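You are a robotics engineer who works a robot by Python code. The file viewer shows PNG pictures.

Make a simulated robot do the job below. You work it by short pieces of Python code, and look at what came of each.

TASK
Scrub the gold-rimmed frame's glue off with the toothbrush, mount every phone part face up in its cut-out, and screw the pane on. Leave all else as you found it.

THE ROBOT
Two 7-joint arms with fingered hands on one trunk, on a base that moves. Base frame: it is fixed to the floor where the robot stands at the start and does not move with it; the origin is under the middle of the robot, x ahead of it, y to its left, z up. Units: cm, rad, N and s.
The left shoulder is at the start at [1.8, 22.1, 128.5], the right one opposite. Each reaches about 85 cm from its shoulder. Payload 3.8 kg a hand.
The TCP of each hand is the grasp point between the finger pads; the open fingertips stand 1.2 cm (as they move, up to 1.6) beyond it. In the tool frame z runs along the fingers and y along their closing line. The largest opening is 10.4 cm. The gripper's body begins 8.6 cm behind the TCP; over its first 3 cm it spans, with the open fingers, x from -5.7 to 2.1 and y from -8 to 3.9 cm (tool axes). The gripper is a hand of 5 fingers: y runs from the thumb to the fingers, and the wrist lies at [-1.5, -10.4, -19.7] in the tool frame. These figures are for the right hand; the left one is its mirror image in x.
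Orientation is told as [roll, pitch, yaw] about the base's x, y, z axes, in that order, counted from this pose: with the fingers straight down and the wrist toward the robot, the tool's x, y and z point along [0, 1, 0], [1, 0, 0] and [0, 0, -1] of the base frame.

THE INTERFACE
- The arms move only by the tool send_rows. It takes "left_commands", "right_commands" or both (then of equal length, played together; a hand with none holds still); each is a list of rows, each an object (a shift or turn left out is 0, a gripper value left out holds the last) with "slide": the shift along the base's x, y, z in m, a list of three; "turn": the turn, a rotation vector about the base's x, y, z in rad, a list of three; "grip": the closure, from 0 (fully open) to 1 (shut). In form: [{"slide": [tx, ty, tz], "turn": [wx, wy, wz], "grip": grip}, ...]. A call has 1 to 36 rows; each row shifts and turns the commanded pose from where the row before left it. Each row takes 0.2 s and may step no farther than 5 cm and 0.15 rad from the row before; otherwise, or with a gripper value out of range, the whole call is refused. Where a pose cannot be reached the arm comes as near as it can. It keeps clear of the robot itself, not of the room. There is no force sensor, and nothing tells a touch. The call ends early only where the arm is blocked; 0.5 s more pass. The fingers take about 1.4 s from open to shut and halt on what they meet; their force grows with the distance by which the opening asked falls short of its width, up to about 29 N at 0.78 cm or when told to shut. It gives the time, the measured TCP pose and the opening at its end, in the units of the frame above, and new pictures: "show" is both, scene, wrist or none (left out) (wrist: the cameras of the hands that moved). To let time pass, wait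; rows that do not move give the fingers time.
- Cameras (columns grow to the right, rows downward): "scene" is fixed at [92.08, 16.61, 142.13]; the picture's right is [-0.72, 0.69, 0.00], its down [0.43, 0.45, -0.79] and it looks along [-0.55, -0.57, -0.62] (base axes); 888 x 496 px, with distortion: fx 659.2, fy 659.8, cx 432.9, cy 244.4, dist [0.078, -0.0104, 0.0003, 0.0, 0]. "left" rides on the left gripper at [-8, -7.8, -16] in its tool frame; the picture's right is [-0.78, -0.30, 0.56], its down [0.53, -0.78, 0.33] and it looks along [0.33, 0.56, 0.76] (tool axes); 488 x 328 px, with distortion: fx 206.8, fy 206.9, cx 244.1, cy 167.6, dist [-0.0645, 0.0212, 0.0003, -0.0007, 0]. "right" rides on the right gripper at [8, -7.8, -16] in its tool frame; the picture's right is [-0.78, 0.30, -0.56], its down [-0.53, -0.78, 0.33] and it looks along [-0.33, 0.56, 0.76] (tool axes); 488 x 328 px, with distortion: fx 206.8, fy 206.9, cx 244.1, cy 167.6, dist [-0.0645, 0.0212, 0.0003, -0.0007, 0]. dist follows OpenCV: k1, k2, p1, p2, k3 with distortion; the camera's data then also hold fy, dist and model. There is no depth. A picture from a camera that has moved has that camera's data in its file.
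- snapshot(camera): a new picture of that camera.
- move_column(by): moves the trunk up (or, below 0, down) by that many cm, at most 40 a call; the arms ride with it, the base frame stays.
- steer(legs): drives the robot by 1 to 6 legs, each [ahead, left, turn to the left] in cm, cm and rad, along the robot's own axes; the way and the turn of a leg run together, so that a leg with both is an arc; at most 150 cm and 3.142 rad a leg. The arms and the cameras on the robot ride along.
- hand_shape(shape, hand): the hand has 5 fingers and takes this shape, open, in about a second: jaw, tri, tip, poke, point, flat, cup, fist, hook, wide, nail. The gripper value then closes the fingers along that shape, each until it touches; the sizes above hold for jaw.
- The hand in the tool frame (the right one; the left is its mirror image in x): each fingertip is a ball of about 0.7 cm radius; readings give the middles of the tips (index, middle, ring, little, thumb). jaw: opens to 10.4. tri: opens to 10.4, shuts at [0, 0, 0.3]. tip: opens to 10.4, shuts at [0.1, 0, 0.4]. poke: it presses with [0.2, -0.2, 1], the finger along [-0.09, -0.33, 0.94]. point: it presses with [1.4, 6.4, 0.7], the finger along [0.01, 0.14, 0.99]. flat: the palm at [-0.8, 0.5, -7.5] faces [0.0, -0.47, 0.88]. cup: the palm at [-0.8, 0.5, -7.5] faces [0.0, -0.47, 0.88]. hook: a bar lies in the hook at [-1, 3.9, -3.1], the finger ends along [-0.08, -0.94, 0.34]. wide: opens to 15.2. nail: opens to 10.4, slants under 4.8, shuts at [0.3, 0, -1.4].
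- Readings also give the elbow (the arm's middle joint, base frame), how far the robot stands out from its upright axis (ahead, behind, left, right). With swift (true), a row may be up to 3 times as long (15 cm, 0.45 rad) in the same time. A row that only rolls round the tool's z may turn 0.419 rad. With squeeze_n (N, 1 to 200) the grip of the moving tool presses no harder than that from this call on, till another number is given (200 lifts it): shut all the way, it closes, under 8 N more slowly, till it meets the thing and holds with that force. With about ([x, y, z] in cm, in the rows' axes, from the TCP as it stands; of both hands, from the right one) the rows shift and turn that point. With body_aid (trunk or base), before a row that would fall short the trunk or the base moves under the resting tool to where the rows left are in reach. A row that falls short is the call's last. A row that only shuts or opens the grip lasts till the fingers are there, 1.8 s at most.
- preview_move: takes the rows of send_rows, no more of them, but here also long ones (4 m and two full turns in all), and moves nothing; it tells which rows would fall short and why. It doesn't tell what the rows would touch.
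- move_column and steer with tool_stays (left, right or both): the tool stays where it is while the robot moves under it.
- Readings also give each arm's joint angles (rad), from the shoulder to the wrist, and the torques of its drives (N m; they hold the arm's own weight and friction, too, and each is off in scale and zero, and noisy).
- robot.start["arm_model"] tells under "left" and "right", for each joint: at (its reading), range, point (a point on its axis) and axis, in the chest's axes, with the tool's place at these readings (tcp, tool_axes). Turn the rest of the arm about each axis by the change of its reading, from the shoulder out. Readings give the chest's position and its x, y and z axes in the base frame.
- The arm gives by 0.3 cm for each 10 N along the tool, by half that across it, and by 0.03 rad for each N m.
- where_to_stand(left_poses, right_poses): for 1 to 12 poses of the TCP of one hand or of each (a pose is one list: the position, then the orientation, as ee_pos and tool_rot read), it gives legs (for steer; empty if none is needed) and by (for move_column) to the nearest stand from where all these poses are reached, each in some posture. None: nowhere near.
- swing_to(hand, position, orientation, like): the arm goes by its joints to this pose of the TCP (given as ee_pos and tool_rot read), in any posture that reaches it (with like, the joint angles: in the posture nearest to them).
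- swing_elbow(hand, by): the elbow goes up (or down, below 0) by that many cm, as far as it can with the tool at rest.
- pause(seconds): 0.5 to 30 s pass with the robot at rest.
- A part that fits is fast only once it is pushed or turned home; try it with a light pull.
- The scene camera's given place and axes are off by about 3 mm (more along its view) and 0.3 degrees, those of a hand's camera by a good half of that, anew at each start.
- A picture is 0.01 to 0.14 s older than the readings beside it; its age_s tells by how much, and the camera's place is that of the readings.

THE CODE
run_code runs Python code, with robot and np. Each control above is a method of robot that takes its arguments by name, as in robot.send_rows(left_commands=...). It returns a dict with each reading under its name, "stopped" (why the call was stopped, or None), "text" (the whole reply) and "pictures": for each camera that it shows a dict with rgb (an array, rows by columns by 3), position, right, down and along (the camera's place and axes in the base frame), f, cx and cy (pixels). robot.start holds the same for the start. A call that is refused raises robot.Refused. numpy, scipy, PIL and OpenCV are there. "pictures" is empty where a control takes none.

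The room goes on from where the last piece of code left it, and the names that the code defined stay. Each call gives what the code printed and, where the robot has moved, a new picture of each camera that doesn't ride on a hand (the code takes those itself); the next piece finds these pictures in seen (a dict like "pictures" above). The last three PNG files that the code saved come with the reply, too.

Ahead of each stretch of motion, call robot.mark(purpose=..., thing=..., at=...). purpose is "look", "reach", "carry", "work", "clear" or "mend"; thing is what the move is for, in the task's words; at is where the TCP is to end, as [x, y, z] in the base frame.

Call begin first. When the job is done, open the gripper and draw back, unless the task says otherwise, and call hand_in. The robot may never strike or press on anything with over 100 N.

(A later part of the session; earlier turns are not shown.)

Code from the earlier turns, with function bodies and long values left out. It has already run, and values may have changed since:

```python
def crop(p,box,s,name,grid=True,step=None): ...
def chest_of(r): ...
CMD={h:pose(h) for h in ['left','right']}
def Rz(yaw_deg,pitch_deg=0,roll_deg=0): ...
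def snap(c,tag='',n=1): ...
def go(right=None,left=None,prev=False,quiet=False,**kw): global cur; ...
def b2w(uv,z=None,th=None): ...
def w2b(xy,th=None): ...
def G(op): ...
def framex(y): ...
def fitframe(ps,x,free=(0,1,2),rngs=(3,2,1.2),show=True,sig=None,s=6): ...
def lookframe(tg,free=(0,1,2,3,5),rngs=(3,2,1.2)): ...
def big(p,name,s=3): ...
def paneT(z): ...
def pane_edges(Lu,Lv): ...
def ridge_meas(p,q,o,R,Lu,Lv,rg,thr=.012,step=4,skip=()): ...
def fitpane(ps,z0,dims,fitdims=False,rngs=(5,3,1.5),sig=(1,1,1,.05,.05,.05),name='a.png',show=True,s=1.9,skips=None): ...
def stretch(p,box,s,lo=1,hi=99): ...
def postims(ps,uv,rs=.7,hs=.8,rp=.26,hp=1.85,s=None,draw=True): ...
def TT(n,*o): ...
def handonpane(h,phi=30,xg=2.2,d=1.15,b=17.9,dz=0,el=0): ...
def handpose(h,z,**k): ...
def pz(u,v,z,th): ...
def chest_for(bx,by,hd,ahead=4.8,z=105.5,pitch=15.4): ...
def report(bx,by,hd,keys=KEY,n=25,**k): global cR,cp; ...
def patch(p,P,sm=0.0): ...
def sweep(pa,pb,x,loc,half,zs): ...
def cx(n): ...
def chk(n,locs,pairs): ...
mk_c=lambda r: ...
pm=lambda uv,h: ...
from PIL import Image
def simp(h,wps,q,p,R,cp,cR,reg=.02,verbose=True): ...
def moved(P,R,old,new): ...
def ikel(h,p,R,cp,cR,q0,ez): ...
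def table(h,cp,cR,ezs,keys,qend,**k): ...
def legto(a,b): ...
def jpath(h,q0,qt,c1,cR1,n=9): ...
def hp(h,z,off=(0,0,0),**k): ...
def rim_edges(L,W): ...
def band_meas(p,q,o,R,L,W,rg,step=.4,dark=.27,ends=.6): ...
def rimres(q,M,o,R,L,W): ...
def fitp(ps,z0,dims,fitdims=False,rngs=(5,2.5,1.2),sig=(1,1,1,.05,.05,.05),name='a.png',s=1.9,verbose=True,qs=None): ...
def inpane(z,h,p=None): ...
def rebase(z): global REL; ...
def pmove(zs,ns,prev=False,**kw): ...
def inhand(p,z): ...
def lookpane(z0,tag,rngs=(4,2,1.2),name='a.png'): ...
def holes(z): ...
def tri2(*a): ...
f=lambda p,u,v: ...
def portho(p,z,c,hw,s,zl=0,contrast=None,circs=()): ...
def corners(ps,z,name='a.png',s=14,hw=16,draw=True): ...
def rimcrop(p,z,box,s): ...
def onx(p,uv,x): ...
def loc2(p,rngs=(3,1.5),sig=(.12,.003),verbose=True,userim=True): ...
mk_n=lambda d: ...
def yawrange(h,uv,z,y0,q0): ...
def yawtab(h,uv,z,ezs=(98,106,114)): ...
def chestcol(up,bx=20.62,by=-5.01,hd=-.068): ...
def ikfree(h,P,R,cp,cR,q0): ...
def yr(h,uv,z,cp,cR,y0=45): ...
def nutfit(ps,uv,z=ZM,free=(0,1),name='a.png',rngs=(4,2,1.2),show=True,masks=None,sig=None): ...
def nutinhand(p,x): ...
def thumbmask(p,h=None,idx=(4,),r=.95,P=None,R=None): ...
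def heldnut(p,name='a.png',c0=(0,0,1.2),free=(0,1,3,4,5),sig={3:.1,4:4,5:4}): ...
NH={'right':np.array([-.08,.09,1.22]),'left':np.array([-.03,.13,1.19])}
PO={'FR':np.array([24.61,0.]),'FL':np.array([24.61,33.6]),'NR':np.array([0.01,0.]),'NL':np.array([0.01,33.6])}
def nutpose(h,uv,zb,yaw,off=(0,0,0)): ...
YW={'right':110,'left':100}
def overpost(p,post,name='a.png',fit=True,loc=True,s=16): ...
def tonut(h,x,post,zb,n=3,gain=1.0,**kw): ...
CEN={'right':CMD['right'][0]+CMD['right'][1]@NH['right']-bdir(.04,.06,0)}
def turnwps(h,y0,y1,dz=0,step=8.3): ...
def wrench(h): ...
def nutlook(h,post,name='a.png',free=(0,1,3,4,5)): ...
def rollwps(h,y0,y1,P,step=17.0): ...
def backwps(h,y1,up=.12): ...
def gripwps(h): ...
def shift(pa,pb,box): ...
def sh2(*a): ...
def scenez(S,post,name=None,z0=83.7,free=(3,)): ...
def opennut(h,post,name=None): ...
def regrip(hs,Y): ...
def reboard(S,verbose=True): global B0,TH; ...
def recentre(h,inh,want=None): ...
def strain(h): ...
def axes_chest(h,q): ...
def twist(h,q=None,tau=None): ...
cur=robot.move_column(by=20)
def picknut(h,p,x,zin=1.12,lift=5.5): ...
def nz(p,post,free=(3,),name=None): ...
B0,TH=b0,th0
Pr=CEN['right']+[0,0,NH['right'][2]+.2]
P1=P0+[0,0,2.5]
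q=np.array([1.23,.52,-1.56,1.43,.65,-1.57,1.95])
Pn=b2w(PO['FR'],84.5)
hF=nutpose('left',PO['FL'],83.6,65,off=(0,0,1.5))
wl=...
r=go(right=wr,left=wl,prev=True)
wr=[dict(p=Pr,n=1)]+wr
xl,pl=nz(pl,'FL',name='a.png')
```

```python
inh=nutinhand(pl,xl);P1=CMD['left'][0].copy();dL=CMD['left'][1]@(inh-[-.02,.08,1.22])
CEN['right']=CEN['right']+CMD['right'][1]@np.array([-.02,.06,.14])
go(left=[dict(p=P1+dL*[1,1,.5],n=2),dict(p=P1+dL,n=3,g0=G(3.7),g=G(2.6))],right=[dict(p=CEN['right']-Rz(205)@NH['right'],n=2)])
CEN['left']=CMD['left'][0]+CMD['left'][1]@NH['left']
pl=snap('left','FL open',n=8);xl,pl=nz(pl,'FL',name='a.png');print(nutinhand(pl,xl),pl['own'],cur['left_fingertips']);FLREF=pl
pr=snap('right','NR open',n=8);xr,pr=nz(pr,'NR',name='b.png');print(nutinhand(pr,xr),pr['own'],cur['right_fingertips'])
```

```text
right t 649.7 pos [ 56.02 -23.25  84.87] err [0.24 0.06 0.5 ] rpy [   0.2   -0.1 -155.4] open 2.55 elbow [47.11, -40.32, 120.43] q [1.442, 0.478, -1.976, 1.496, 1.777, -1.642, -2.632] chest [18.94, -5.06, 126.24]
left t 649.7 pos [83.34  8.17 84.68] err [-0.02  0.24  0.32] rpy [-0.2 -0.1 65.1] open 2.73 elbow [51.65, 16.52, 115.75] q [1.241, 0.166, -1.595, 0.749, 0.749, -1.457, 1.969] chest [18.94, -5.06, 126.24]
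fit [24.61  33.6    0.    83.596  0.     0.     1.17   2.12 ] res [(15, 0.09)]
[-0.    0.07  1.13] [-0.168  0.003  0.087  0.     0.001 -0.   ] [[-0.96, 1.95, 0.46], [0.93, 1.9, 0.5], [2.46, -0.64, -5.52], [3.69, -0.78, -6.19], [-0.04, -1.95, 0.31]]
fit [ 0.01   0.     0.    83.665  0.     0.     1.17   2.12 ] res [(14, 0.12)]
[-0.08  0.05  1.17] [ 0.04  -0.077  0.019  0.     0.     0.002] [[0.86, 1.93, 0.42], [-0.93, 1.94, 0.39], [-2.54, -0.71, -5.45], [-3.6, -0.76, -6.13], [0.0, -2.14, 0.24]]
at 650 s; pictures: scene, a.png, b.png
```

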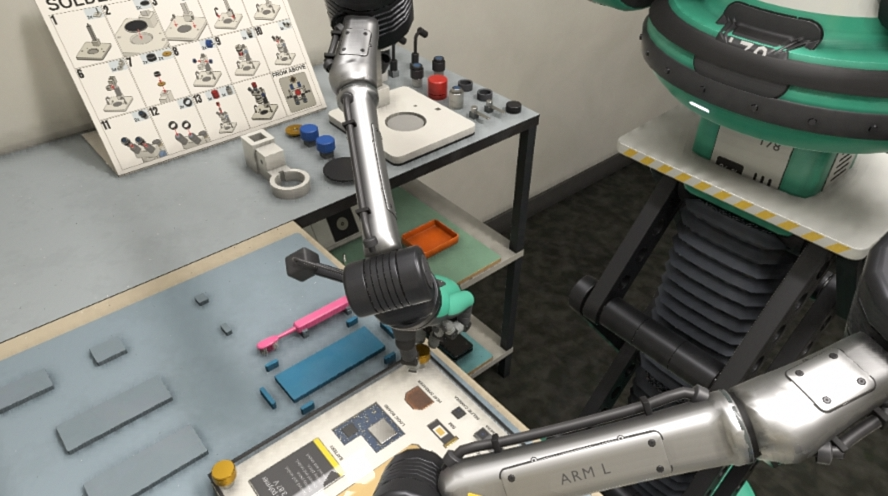

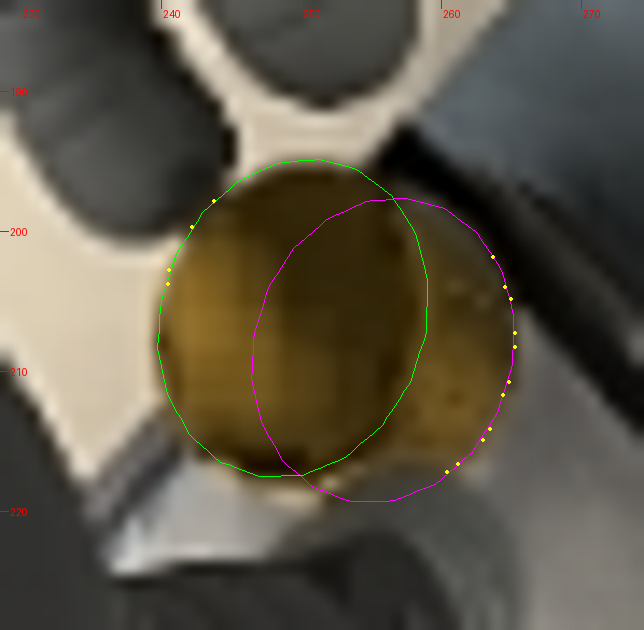

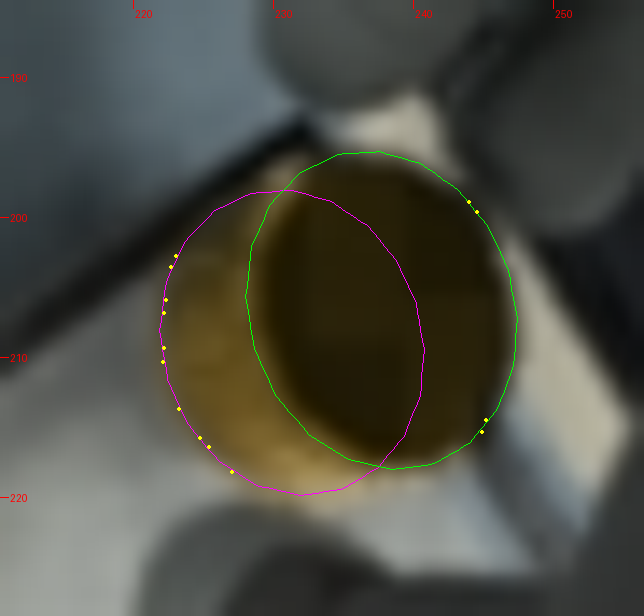

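```python
robot.mark(purpose='work',thing='cap nuts on the near right and far left posts',at=[float(v) for v in np.round(CEN['right']+[0,0,1.15],1)])
go(right=[dict(g=1.0,n=1)],left=[dict(g=1.0,n=1)],squeeze_n=7,quiet=True)
for h in ('right','left'): print(h,twist(h),strain(h),cur[h+'_fingertips'])
go(right=turnwps('right',205,80,dz=-.03))
for h in ('right','left'): print(h,twist(h),strain(h),cur[h+'_fingertips'])
pr=snap('right','NR turn',n=3);pl=snap('left','FL turn',n=3)
m=Image.new('RGB',(1400,650));m.paste(crop(pr,(200,175,270,240),10,'/tmp/x.bmp'),(0,0));m.paste(crop(pl,(218,175,288,240),10,'/tmp/x.bmp'),(700,0));m.save('a.png')
xr,pr=nz(pr,'NR');print(nutinhand(pr,xr))
```

```text
right (-0.075, [-0.56, 0.48, -0.28]) {'dy': np.float64(-0.22), 'thx': np.float64(0.06), 'tau': 0.06, 'open': 0.93, 'err': [0.19, -0.01, 0.52]} [[0.83, 1.13, 0.42], [-0.9, 1.35, 0.43], [-2.49, -0.74, -6.05], [-3.67, -0.9, -6.58], [0.06, -1.31, 0.33]]
left (0.16, [-0.25, 0.1, 0.09]) {'dy': np.float64(0.07), 'thx': np.float64(0.0), 'tau': -0.13, 'open': 1.15, 'err': [0.09, 0.21, 0.35]} [[-0.9, 1.17, 0.39], [0.94, 1.1, 0.38], [2.47, -0.72, -6.12], [3.67, -0.78, -6.72], [0.0, -1.71, 0.25]]
right t 655.0 pos [ 55.98 -23.21  84.59] err [0.27 0.12 0.25] rpy [ 0.5  0.  79.5] open 0.94 elbow [34.75, -52.84, 120.82] q [1.358, 1.094, -1.927, 1.899, 1.852, -0.586, -0.977] chest [18.99, -5.08, 126.26]
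right (0.02, [-1.61, -0.35, 0.33]) {'dy': np.float64(0.03), 'thx': np.float64(0.06), 'tau': 0.05, 'open': 0.94, 'err': [0.27, 0.12, 0.25]} [[0.83, 1.13, 0.42], [-0.98, 1.1, 0.37], [-2.55, -0.45, -6.38], [-3.74, -0.53, -6.82], [0.06, -1.31, 0.33]]
left (0.08, [-0.05, -0.12, 0.14]) {'dy': np.float64(0.07), 'thx': np.float64(0.0), 'tau': -0.04, 'open': 1.11, 'err': [0.08, 0.21, 0.35]} [[-0.9, 1.17, 0.39], [0.94, 1.1, 0.38], [2.49, -0.53, -6.59], [3.64, -0.57, -7.15], [0.0, -1.71, 0.25]]
fit [ 0.01   0.     0.    83.665  0.     0.     1.17   2.12 ] res [(18, 0.12)]
[ 0.05 -0.09  1.01]
at 655 s; pictures: scene, a.png
```

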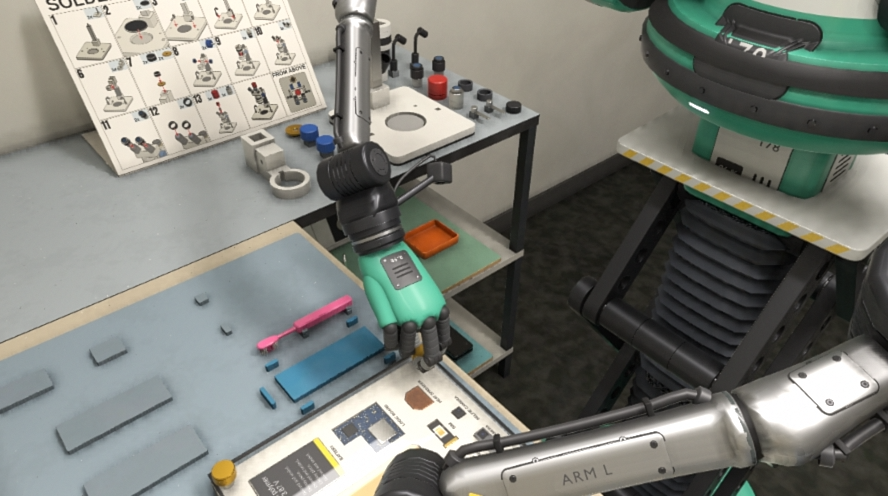

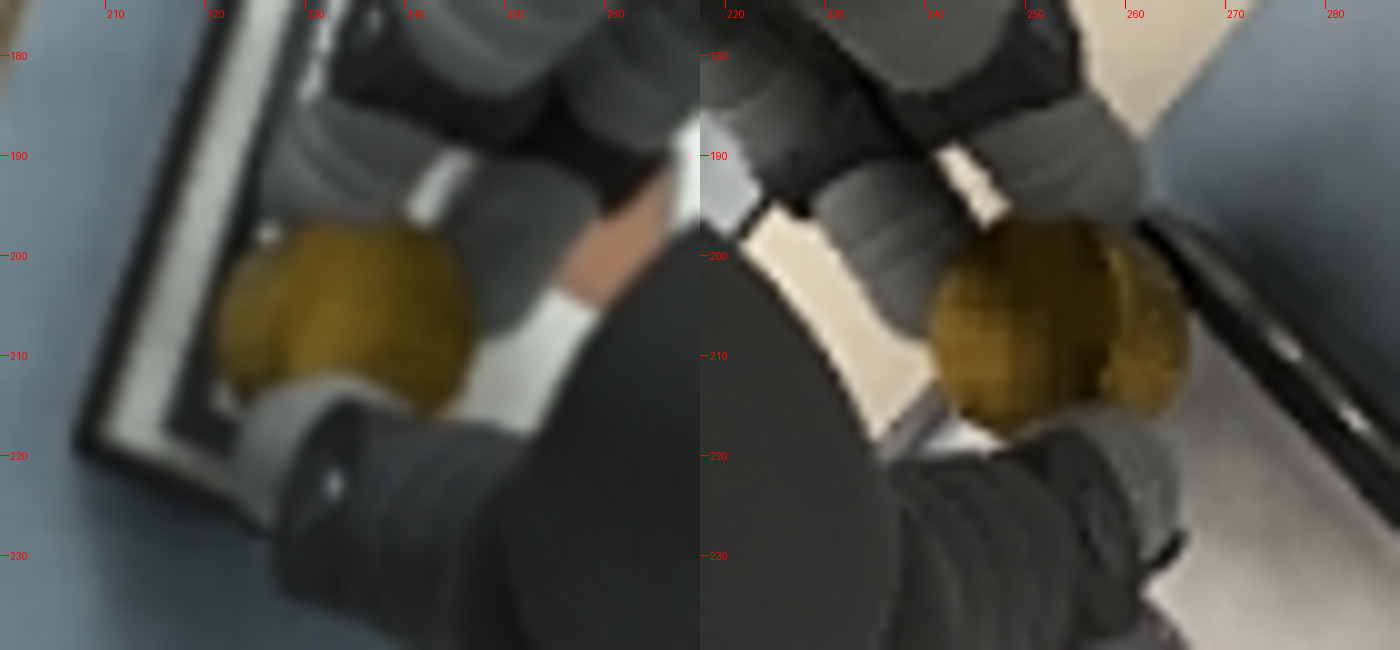

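```python
wr=turnwps('right',80,-50,dz=-.01)
go(right=wr,left=[dict(n=len(wr)-4)]+turnwps('left',65,0,dz=0,step=7.5))
for h in ('right','left'): print(h,twist(h),strain(h),cur[h+'_fingertips'])
pr=snap('right','NR turn',n=3);pl=snap('left','FL turn',n=3)
m=Image.new('RGB',(1400,650));m.paste(crop(pr,(200,175,270,240),10,'/tmp/x.bmp'),(0,0));m.paste(crop(pl,(218,175,288,240),10,'/tmp/x.bmp'),(700,0));m.save('a.png')
xr,pr=nz(pr,'NR');print(nutinhand(pr,xr));xl,pl=nz(pl,'FL');print(nutinhand(pl,xl))
S=snap('scene','NR 1020',n=8);xs=scenez(S,'NR','b.png')
```

```text
right t 659.6 pos [ 56.01 -23.23  85.33] err [0.27 0.04 1.  ] rpy [  0.5  -0.5 -50.5] open 0.81 elbow [37.14, -46.53, 110.46] q [0.86, 0.768, -1.501, 2.119, 0.325, -1.833, 2.138] chest [18.98, -4.91, 126.11]
left t 659.6 pos [83.27  8.2  84.74] err [-0.06  0.18  0.38] rpy [-0.2  0.3  0.3] open 0.64 elbow [49.85, 29.32, 117.62] q [1.306, 0.604, -1.738, 1.274, 0.777, -0.801, 1.166] chest [18.98, -4.91, 126.11]
right (-0.02, [0.81, 1.2, -0.72]) {'dy': np.float64(-0.33), 'thx': np.float64(-0.39), 'tau': 0.15, 'open': 0.81, 'err': [0.27, 0.04, 1.0]} [[0.77, 0.8, 0.25], [-1.0, 1.13, 0.29], [-2.52, -0.38, -6.54], [-3.78, -0.58, -7.1], [-0.39, -0.88, 0.15]]
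left (0.135, [0.29, -0.7, 0.53]) {'dy': np.float64(0.12), 'thx': np.float64(-0.15), 'tau': 0.0, 'open': 0.64, 'err': [-0.06, 0.18, 0.38]} [[-1.03, 1.02, 0.39], [0.9, 0.9, 0.52], [2.44, -0.38, -6.47], [3.79, -0.6, -7.13], [-0.15, -1.36, 0.36]]
fit [ 0.01   0.     0.    83.631  0.     0.     1.17   2.12 ] res [(12, 0.12)]
[-0.13 -0.16  1.76]
fit [24.61  33.6    0.    83.514  0.     0.     1.17   2.12 ] res [(15, 0.07)]
[-0.16  0.11  1.34]
loc scene 162 53 res 0.09 0.10 [-0.02 -0.06 -0.  ] [0.01 0.01 0.  ]
fit [ 0.01   0.     0.    83.619  0.     0.     1.17   2.12 ] res [(17, 0.11)]
at 660 s; pictures: scene, a.png, b.png
```

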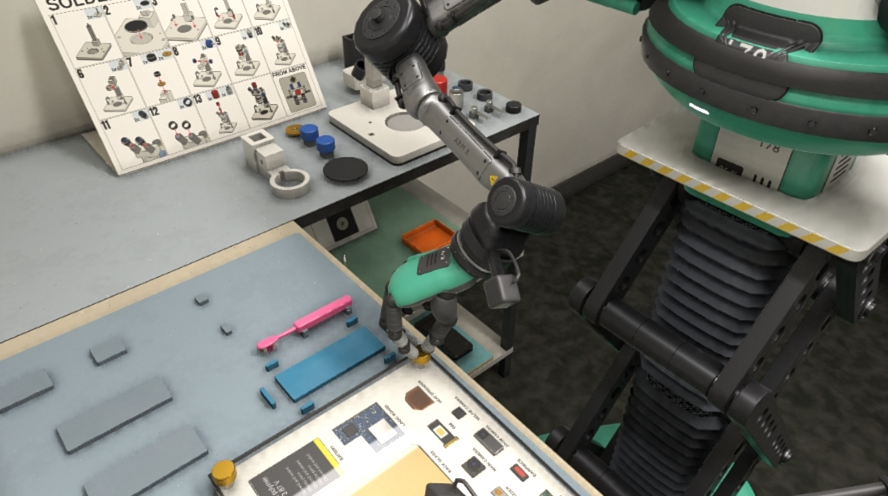

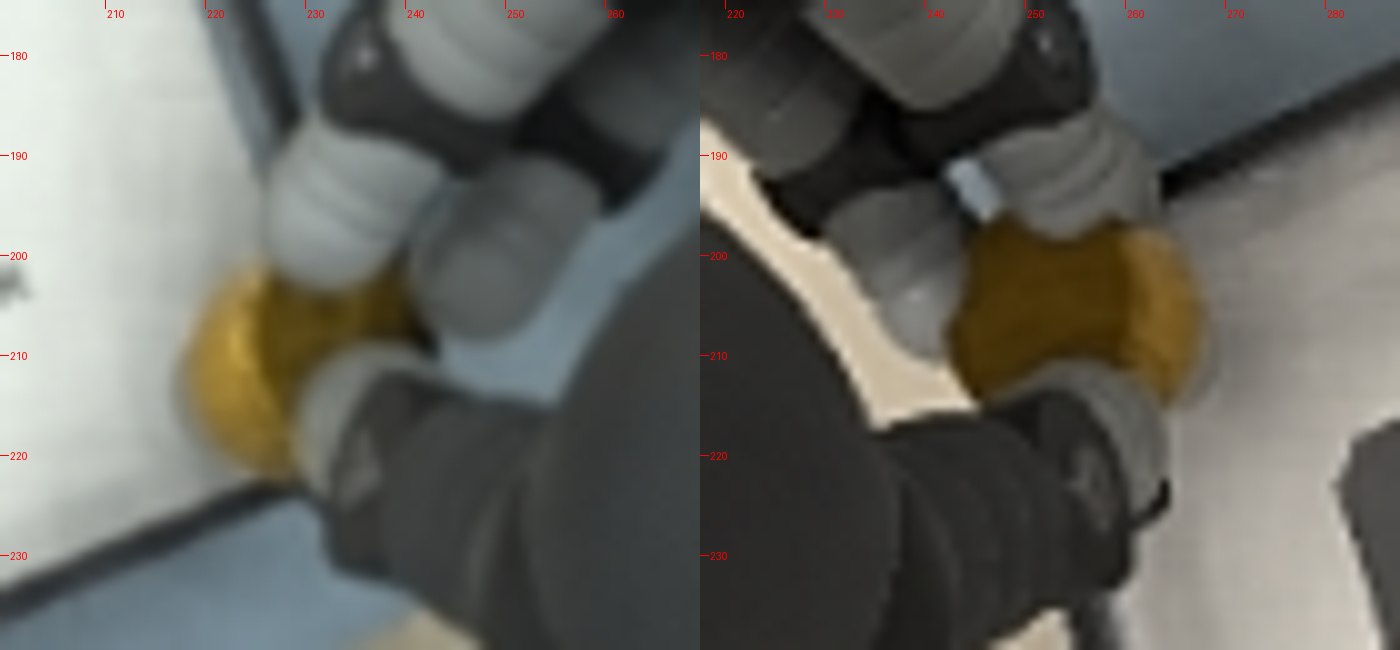

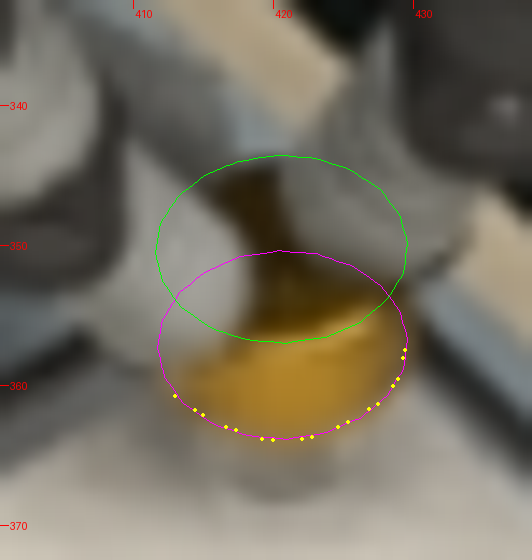

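```python
go(left=turnwps('left',0,-68,dz=-.03,step=7.5))
for h in ('right','left'): print(h,twist(h),strain(h),cur[h+'_fingertips'])
pl=snap('left','FL turn',n=3)
crop(pl,(218,175,288,240),10,'a.png')
xl,pl=nz(pl,'FL');print(nutinhand(pl,xl),pl['own'])
```

```text
left t 662.1 pos [83.5   8.16 84.72] err [0.1  0.08 0.39] rpy [  0.4  -0.1 -67.7] open 0.6 elbow [50.35, 25.06, 114.91] q [1.19, 0.457, -1.408, 0.695, 1.965, -0.908, -1.175] chest [18.94, -4.94, 126.12]
right (-0.077, [0.65, 1.07, -0.69]) {'dy': np.float64(-0.37), 'thx': np.float64(-0.42), 'tau': 0.09, 'open': 0.85, 'err': [0.22, 0.11, 1.05]} [[0.77, 0.8, 0.25], [-0.89, 1.17, 0.39], [-2.52, -0.38, -6.54], [-3.78, -0.58, -7.1], [-0.42, -0.77, 0.2]]
left (-0.042, [-0.48, -0.88, 0.39]) {'dy': np.float64(0.21), 'thx': np.float64(-0.16), 'tau': 0.22, 'open': 0.6, 'err': [0.1, 0.08, 0.39]} [[-1.03, 1.02, 0.39], [0.95, 0.81, 0.48], [2.44, -0.38, -6.47], [3.79, -0.6, -7.13], [-0.16, -1.31, 0.35]]
fit [24.61  33.6    0.    83.573  0.     0.     1.17   2.12 ] res [(12, 0.11)]
[-0.16 -0.02  1.35] [-0.026 -0.118  0.13   0.003  0.002  0.001]
at 662 s; pictures: scene, a.png
```

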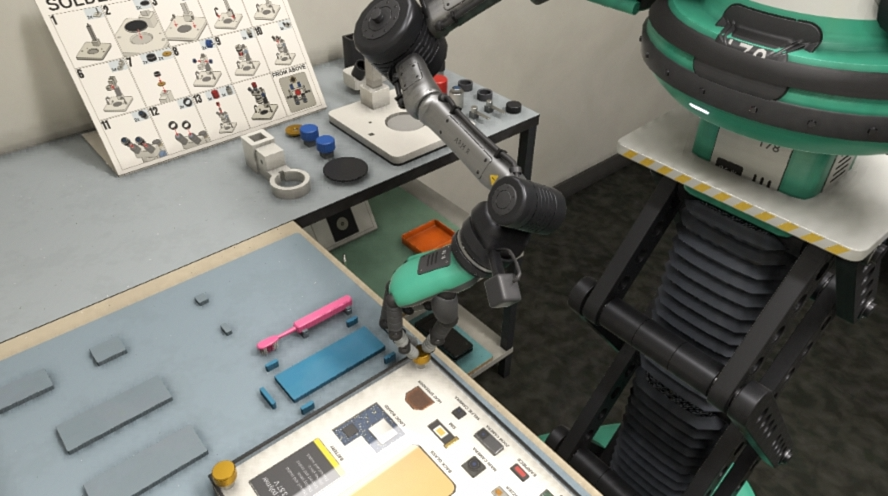

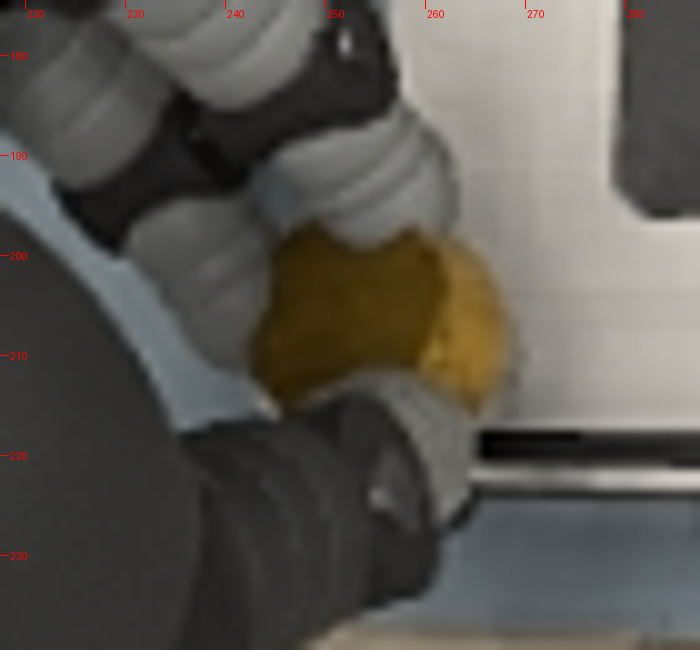

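```python
CEN['left']=CEN['left']+[0,0,-.02]
wl=backwps('left',65);wl[0]['g0']=G(1.0);wl[0]['n']=3;wl[-1]['g']=G(2.5)
go(right=[dict(p=CMD['right'][0]+[0,0,.6],n=2,g0=G(.9),g=G(2.2)),dict(n=2,g0=G(2.2),g=G(3.5))],left=wl)
S=snap('scene','NR 1020 open',n=8);b0,th0=B0.copy(),TH;reboard(S);print(B0-b0,np.degrees(TH-th0))
if np.linalg.norm(B0-b0)<.06 and abs(np.degrees(TH-th0))<.08: B0,TH=b0,th0
xs=scenez(S,'NR','b.png');xs=scenez(S,'FR')
pl=snap('left','FL open',n=8);xl,pl=nz(pl,'FL',name='a.png');print(nutinhand(pl,xl),pl['own'])
pr=snap('right','NR open',n=8);xr,pr=nz(pr,'NR');print(nutinhand(pr,xr),pr['own'])
```

```text
right t 666.8 pos [ 55.95 -23.21  85.34] err [0.21 0.06 0.41] rpy [  0.1  -0.5 -50.4] open 3.59 elbow [36.91, -46.74, 110.12] q [0.86, 0.764, -1.496, 2.119, 0.33, -1.84, 2.131] chest [19.02, -4.94, 126.08]
left t 666.8 pos [83.36  8.13 84.79] err [0.   0.2  0.48] rpy [-0.1  0.1 64.9] open 2.59 elbow [52.07, 16.99, 115.14] q [1.239, 0.18, -1.578, 0.771, 0.737, -1.47, 1.963] chest [19.02, -4.94, 126.08]
board 127 40 res 0.10 shift [-0.57 -0.03] turn deg -0.83
[-0.008  0.032] 0.06523888047534299
loc scene 127 42 res 0.10 0.14 [-0.02 -0.06 -0.01] [-0.01 -0.01 -0.02]
fit [ 0.01   0.     0.    83.643  0.     0.     1.17   2.12 ] res [(18, 0.11)]
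loc scene 127 42 res 0.10 0.14 [-0.02 -0.06 -0.01] [-0.01 -0.01 -0.02]
fit [24.61   0.     0.    83.516  0.     0.     1.17   2.12 ] res [(30, 0.08)]
fit [24.61  33.6    0.    83.559  0.     0.     1.17   2.12 ] res [(18, 0.08)]
[-0.    0.05  1.22] [-0.096  0.05   0.172  0.     0.001 -0.002]
fit [ 0.01   0.     0.    83.652  0.     0.     1.17   2.12 ] res [(23, 0.09)]
[-0.17 -0.08  1.84] [ 0.    -0.053  0.158  0.001  0.003 -0.001]
at 667 s; pictures: scene, b.png, a.png
```

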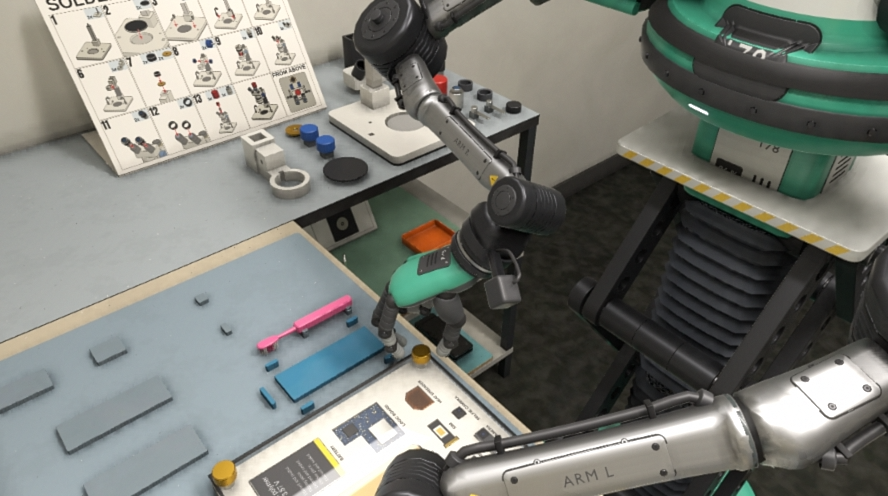

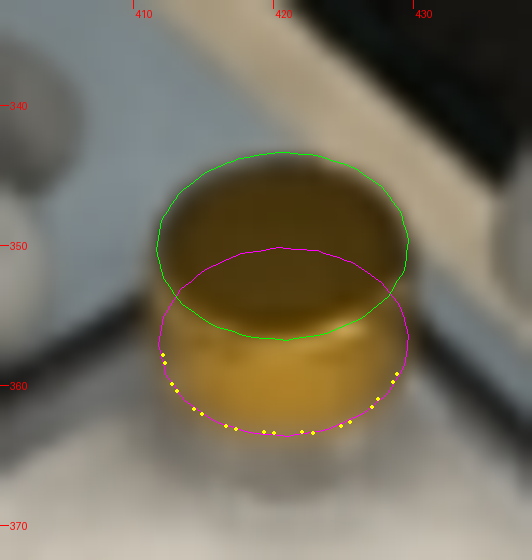

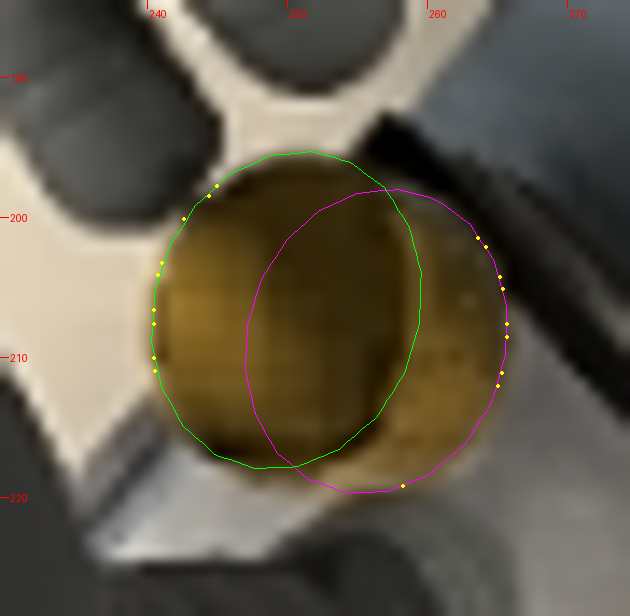

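```python
CEN['right']=CEN['right']+[0,0,-.02]
Pr=CEN['right']+[0,0,NH['right'][2]+.2]
wr=[dict(p=Pr,n=1)]+rollwps('right',-50,205,Pr)+[dict(p=CEN['right']-Rz(205)@NH['right'],n=2,g0=G(3.5),g=G(2.5))];YW['right']=205
CEN['left']=CEN['left']+[0,0,-.05]
go(right=wr,left=[dict(p=CEN['left']-Rz(65)@NH['left'],n=2)])
pr=snap('right','NR open',n=8);xr,pr=nz(pr,'NR',name='b.png');inh=nutinhand(pr,xr);print(inh,pr['own'],cur['right_fingertips'])
pl=snap('left','FL open',n=8);xl,pl=nz(pl,'FL',name='a.png');print(nutinhand(pl,xl),pl['own'])
```

```text
right t 671.1 pos [ 56.12 -23.25  84.78] err [0.34 0.06 0.47] rpy [   0.1   -0.3 -155.3] open 2.77 elbow [46.98, -40.39, 120.27] q [1.445, 0.475, -1.979, 1.492, 1.782, -1.644, -2.635] chest [19.21, -5.02, 126.13]
left t 671.1 pos [83.25  8.03 84.74] err [-0.11  0.1   0.48] rpy [-0.2  0.2 64.9] open 2.38 elbow [51.57, 16.91, 115.38] q [1.237, 0.176, -1.578, 0.766, 0.737, -1.466, 1.963] chest [19.21, -5.02, 126.13]
fit [ 0.01   0.     0.    83.596  0.     0.     1.17   2.12 ] res [(11, 0.09)]
[-0.1   0.09  1.2 ] [-0.059 -0.127  0.044  0.     0.     0.   ] [[0.93, 1.96, 0.44], [-0.81, 1.96, 0.38], [-2.53, -0.74, -5.53], [-3.74, -0.79, -6.23], [0.01, -1.91, 0.23]]
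fit [24.61  33.6    0.    83.567  0.     0.     1.17   2.12 ] res [(23, 0.14)]
[0.   0.18 1.23] [-0.014 -0.173  0.046  0.     0.001 -0.001]
at 671 s; pictures: scene, b.png, a.png
```

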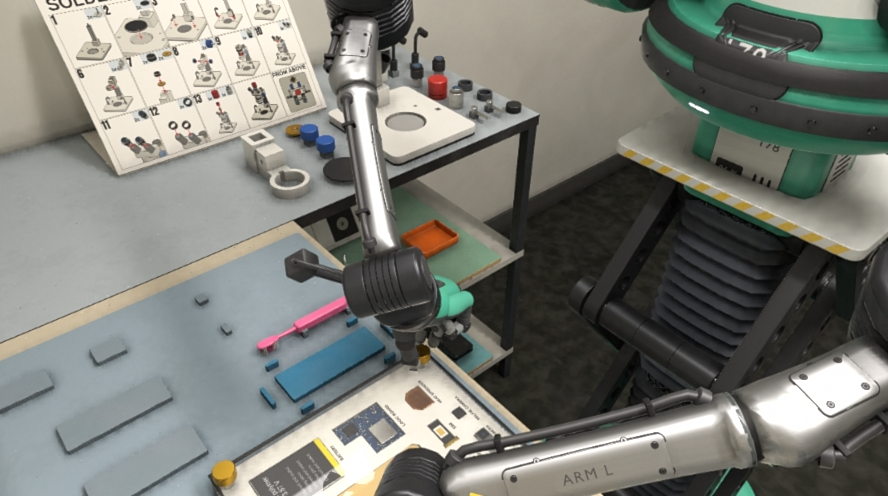

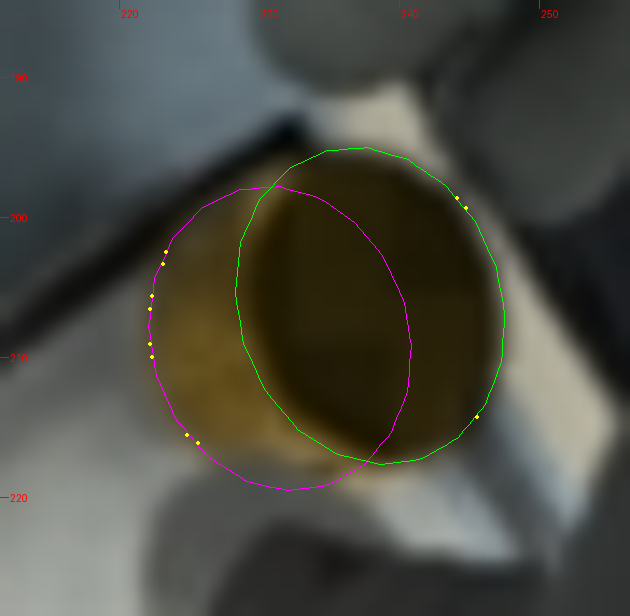

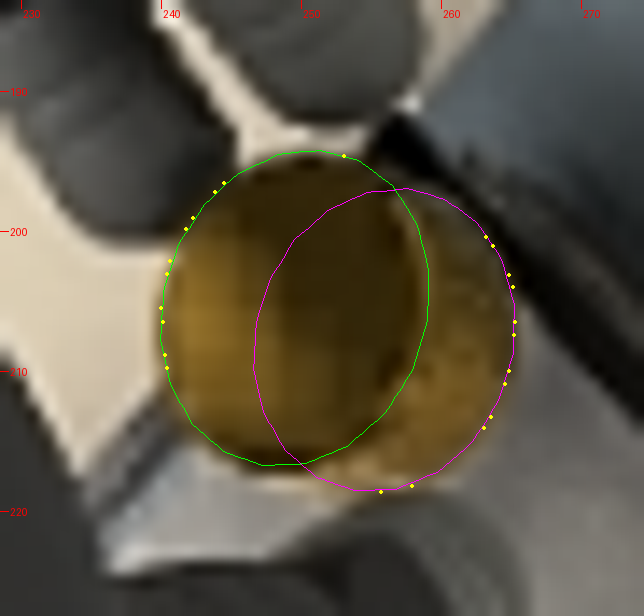

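```python
CEN['right']=CEN['right']+CMD['right'][1]@np.array([-.04,.02,.03])
go(right=gripwps('right'),left=gripwps('left'),quiet=True)
for h in ('right','left'): print(h,twist(h),strain(h),cur[h+'_fingertips'])
def look2(h,post):
    p=snap(h,post+' turn',n=4);x,p=nz(p,post);print('   ',h,YW[h],'in hand',nutinhand(p,x),twist(h),strain(h),'yaw lag %.2f'%((np.degrees(cur[h+'_tool_rot'][2])-YW[h]+180)%360-180));return p
ims=[]
p=look2('left','FL');ims.append(crop(p,(225,180,285,235),10,'/tmp/x.bmp').copy())
go(left=turnwps('left',65,15,dz=0,step=7.2),quiet=True)
p=look2('left','FL');ims.append(crop(p,(225,180,285,235),10,'/tmp/x.bmp').copy())
m=Image.new('RGB',(600*len(ims),550))
for k,im in enumerate(ims): m.paste(im,(600*k,0))
m.save('a.png')
```

```text
right (-0.01, [-0.73, 0.24, -0.08]) {'dy': np.float64(-0.07), 'thx': np.float64(-0.03), 'tau': 0.08, 'open': 0.98, 'err': [0.23, 0.21, 0.65]} [[0.88, 1.13, 0.33], [-0.85, 1.2, 0.46], [-2.38, -0.73, -5.75], [-3.59, -0.83, -6.38], [-0.03, -1.4, 0.36]]
left (0.171, [-0.12, 0.0, 0.16]) {'dy': np.float64(-0.21), 'thx': np.float64(0.0), 'tau': -0.13, 'open': 0.68, 'err': [-0.11, 0.2, 0.45]} [[-0.88, 0.96, 0.33], [0.95, 1.17, 0.44], [2.48, -0.7, -5.78], [3.62, -0.8, -6.54], [0.0, -1.26, 0.35]]
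fit [24.61  33.6    0.    83.549  0.     0.     1.17   2.12 ] res [(14, 0.09)]
    left 65 in hand [-0.07  0.07  1.24] (0.171, [-0.12, 0.0, 0.16]) {'dy': np.float64(-0.21), 'thx': np.float64(0.0), 'tau': -0.13, 'open': 0.68, 'err': [-0.11, 0.2, 0.45]} yaw lag -0.08
fit [24.61  33.6    0.    83.495  0.     0.     1.17   2.12 ] res [(19, 0.11)]
    left 15 in hand [-0.02  0.15  1.36] (0.008, [-0.23, -0.24, 0.11]) {'dy': np.float64(-0.22), 'thx': np.float64(0.0), 'tau': 0.05, 'open': 0.64, 'err': [-0.04, 0.29, 0.5]} yaw lag -0.10
at 674 s; pictures: scene, a.png
```

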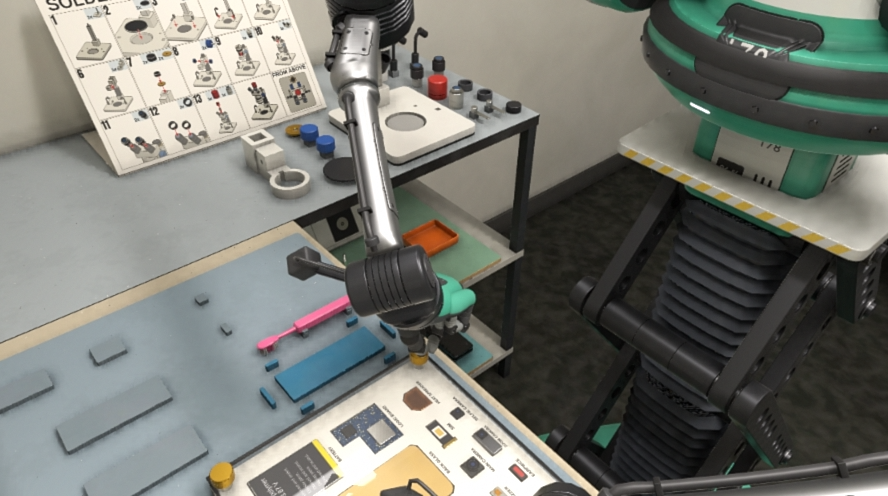

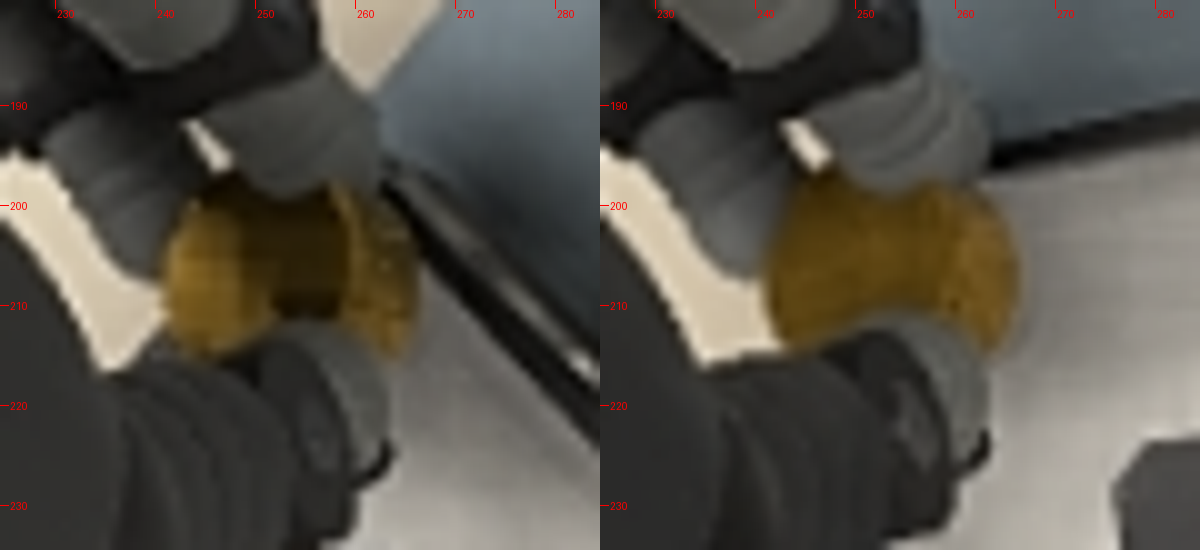

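```python
print(strain('right'),cur['right_fingertips'])
pr=snap('right','NR turn',n=4)
S=snap('scene','s',n=8);b0,th0=B0.copy(),TH;reboard(S);print(B0-b0,np.degrees(TH-th0))
xr,pr=nz(pr,'NR');print(nutinhand(pr,xr),pr['own'])
m=Image.new('RGB',(1400,700));m.paste(crop(pr,(200,175,270,240),10,'/tmp/x.bmp'),(0,0));m.paste(crop(S,(395,325,445,375),14,'/tmp/x.bmp'),(700,0));m.save('a.png')
```

```text
{'dy': np.float64(0.14), 'thx': np.float64(-0.05), 'tau': -0.09, 'open': 0.8, 'err': [0.1, 0.2, 0.85]} [[0.79, 0.95, 0.36], [-0.97, 0.81, 0.29], [-2.53, -0.46, -6.65], [-3.73, -0.49, -7.1], [-0.05, -0.18, 0.04]]
board 179 55 res 0.11 shift [-0.32 -0.12] turn deg -0.52
[ 0.243 -0.058] 0.3788254476621414
fit [ 0.01   0.     0.    83.581  0.     0.     1.17   2.12 ] res [(12, 0.11)]
[ 0.25 -0.23  1.57] [ 0.021 -0.003 -0.051 -0.001 -0.     0.002]
at 674 s; pictures: a.png
```

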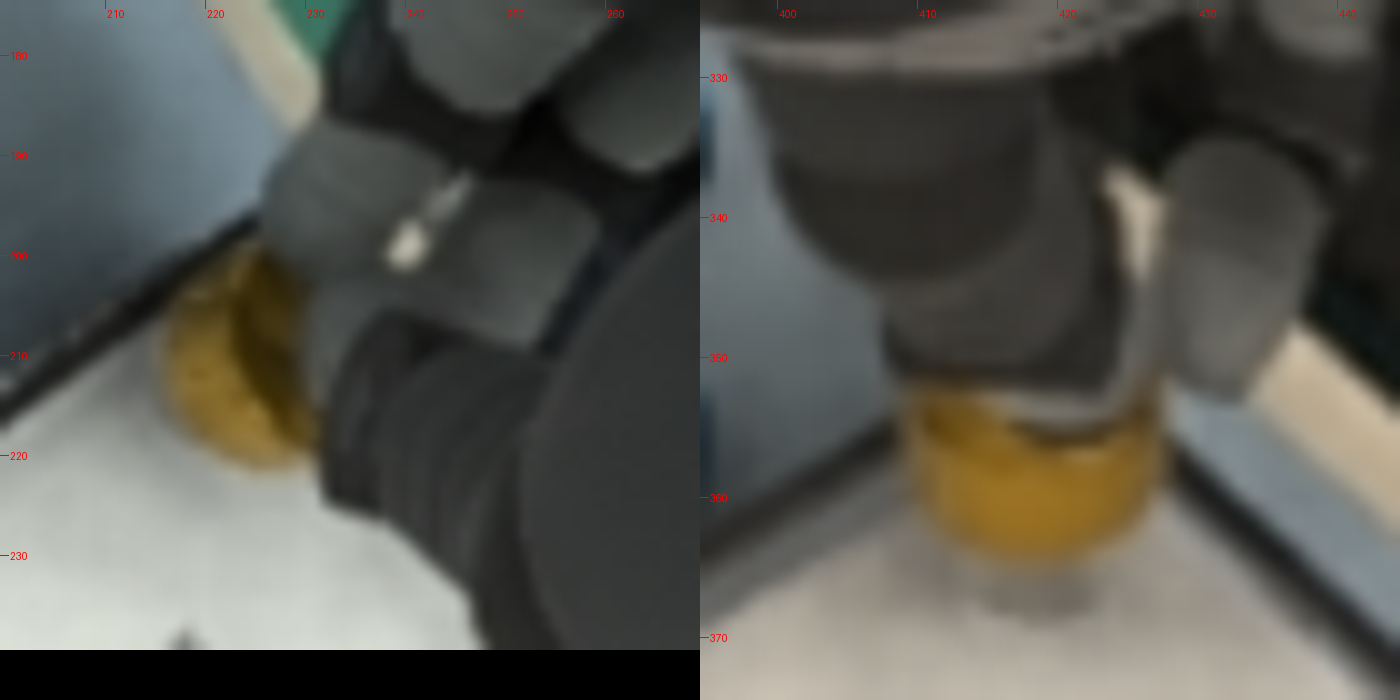

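```python
robot.mark(purpose='mend',thing='cap nut on the near right post',at=[float(v) for v in np.round(b2w(PO['NR'],84.7),1)])
P0=CMD['right'][0].copy()
CEN['right']=np.r_[b2w(PO['NR'],0)[:2]+[-.2,-.05],83.6-.42]
go(right=[dict(p=P0+[0,0,.4],n=3,g0=G(.8),g=G(3.2)),dict(p=CEN['right']-Rz(205)@NH['right']+[0,0,.3],n=1),dict(p=CEN['right']-Rz(205)@NH['right'],n=2)])
pr=snap('right','NR open',n=8);xr,pr=nz(pr,'NR',name='b.png');inh=nutinhand(pr,xr);print(inh,pr['own'],cur['right_fingertips'])
print(strain('left'))
```

```text
right t 676.0 pos [ 56.3  -23.15  84.74] err [0.27 0.23 0.41] rpy [   0.1   -0.2 -155.4] open 3.19 elbow [46.92, -40.33, 119.8] q [1.443, 0.473, -1.974, 1.482, 1.78, -1.649, -2.641] chest [18.88, -4.94, 126.07]
fit [ 0.01   0.     0.    83.555  0.     0.     1.17   2.12 ] res [(23, 0.1)]
[ 0.12 -0.04  1.29] [-0.142 -0.     0.027 -0.     0.    -0.006] [[0.95, 2.33, 0.38], [-0.9, 2.23, 0.42], [-2.5, -0.75, -5.49], [-3.57, -0.86, -6.23], [0.03, -2.51, 0.28]]
{'dy': np.float64(-0.41), 'thx': np.float64(0.11), 'tau': -0.08, 'open': 0.52, 'err': [-0.01, 0.29, 0.52]}
at 676 s; pictures: scene, b.png
```

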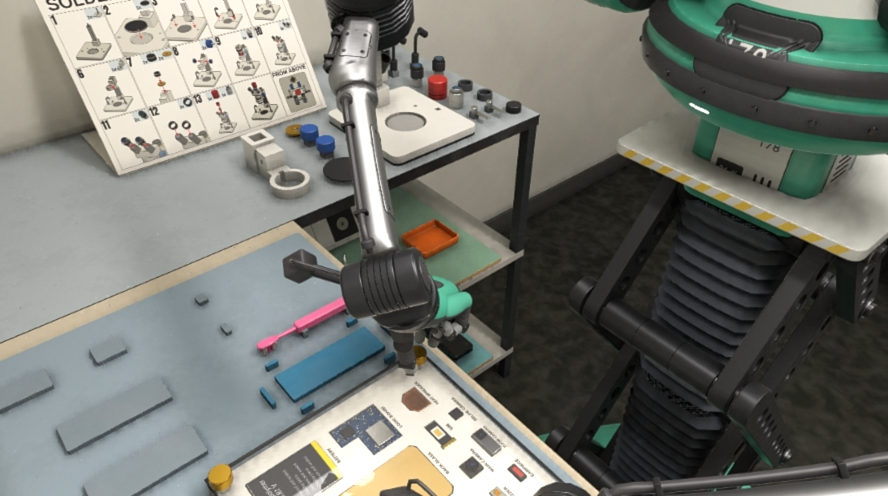

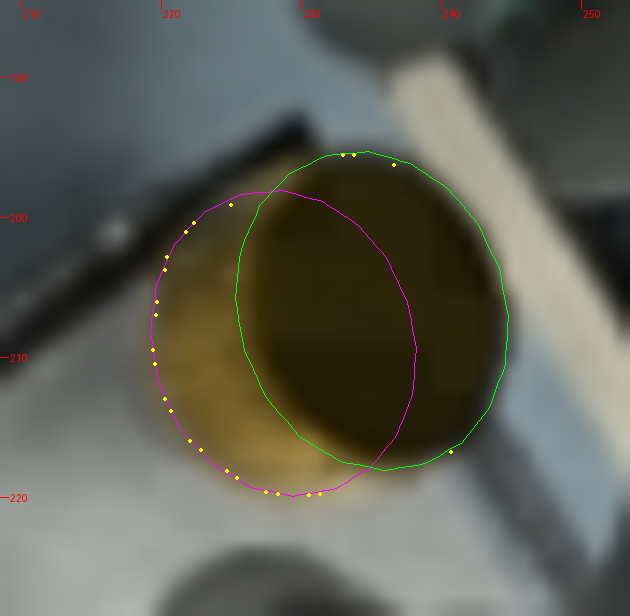

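```python
S=snap('scene','s',n=8);b0,th0=B0.copy(),TH;reboard(S);print(B0-b0,np.degrees(TH-th0))
xr,pr=nz(pr,'NR');inh=nutinhand(pr,xr);print(inh,pr['own'])
p=look2('left','FL');crop(p,(225,180,285,235),10,'a.png');print(cur['left_fingertips'],w2b(CEN['left'])-PO['FL'],w2b(CEN['right'])-PO['NR'])
```

```text
board 172 55 res 0.11 shift [-0.12 -0.19] turn deg -0.13
[ 0.193 -0.066] 0.3817726745739716
fit [ 0.01   0.     0.    83.557  0.     0.     1.17   2.12 ] res [(20, 0.1)]
[ 0.14 -0.04  1.28] [ 0.043 -0.054  0.011 -0.     0.    -0.001]
fit [24.61  33.6    0.    83.479  0.     0.     1.17   2.12 ] res [(16, 0.09)]
    left 15 in hand [0.12 0.16 1.36] (0.149, [-0.18, -0.16, 0.22]) {'dy': np.float64(-0.41), 'thx': np.float64(0.11), 'tau': -0.08, 'open': 0.52, 'err': [-0.01, 0.29, 0.52]} yaw lag 0.01
[[-0.96, 0.89, 0.46], [0.89, 1.3, 0.47], [2.52, -0.34, -6.49], [3.69, -0.51, -6.97], [0.11, -1.25, 0.33]] [ 0.064 -0.326] [-0.393 -0.013]
at 676 s; pictures: a.png
```

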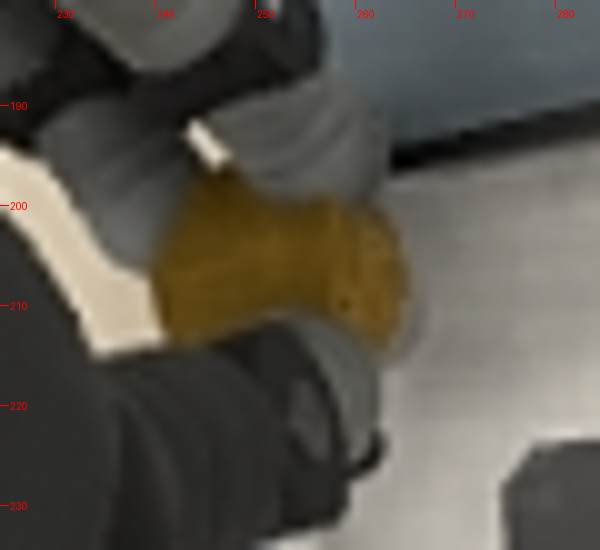

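```python
CEN['right']=CEN['right']+CMD['right'][1]@np.array([.12,-.06,.09])
CEN['left']=CEN['left']+CMD['left'][1]@np.array([.12,.05,.1])
robot.mark(purpose='work',thing='cap nuts on the near right and far left posts',at=[float(v) for v in np.round(CEN['right']+[0,0,1.15],1)])
go(right=[dict(p=CEN['right']-Rz(205)@NH['right'],n=2,g=G(2.5)),dict(n=3,g0=G(2.5),g=G(1.5))],left=[dict(n=1,g=G(1.5)),dict(p=CEN['left']-Rz(15)@NH['left'],n=2)])
ims=[]
p=look2('left','FL');ims.append(crop(p,(225,180,285,235),10,'/tmp/x.bmp').copy())
p=look2('right','NR');ims.append(crop(p,(203,180,263,235),10,'/tmp/x.bmp').copy())
print(cur['left_fingertips'],cur['right_fingertips'])
def strip(ims,name='a.png'):
    m=Image.new('RGB',(600*len(ims),550))
    for k,im in enumerate(ims): m.paste(im,(600*k,0))
    m.save(name)
strip(ims)
```

```text
right t 680.0 pos [ 56.32 -23.24  85.29] err [0.18 0.22 1.05] rpy [   0.1   -0.2 -155.4] open 1.64 elbow [47.37, -40.13, 120.39] q [1.449, 0.476, -1.97, 1.484, 1.784, -1.655, -2.642] chest [18.82, -4.91, 126.01]
left t 680.0 pos [83.3   8.47 84.56] err [-0.04  0.34  0.4 ] rpy [-0.2 -0.2 15. ] open 1.54 elbow [50.02, 27.62, 116.52] q [1.26, 0.543, -1.67, 1.244, 0.675, -0.995, 1.412] chest [18.82, -4.91, 126.01]
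fit [24.61  33.6    0.    83.515  0.     0.     1.17   2.12 ] res [(24, 0.12)]
    left 15 in hand [-0.    0.25  1.26] (0.221, [-0.15, 0.02, 0.2]) {'dy': np.float64(0.0), 'thx': np.float64(0.04), 'tau': -0.17, 'open': 1.54, 'err': [-0.04, 0.34, 0.4]} yaw lag 0.01
fit [ 0.01   0.     0.    83.612  0.     0.     1.17   2.12 ] res [(15, 0.12)]
    right 205 in hand [ 0.11 -0.11  1.68] (-0.055, [0.53, -0.02, -0.09]) {'dy': np.float64(0.22), 'thx': np.float64(-0.1), 'tau': -0.08, 'open': 1.64, 'err': [0.18, 0.22, 1.05]} yaw lag -0.39
[[-0.87, 1.46, 0.37], [0.93, 1.46, 0.35], [2.51, -0.65, -5.9], [3.53, -0.84, -6.5], [0.04, -1.52, 0.37]] [[0.74, 1.35, 0.28], [-0.93, 1.13, 0.24], [-2.48, -0.43, -6.53], [-3.77, -0.63, -6.91], [-0.1, -0.99, -0.03]]
at 681 s; pictures: scene, a.png
```

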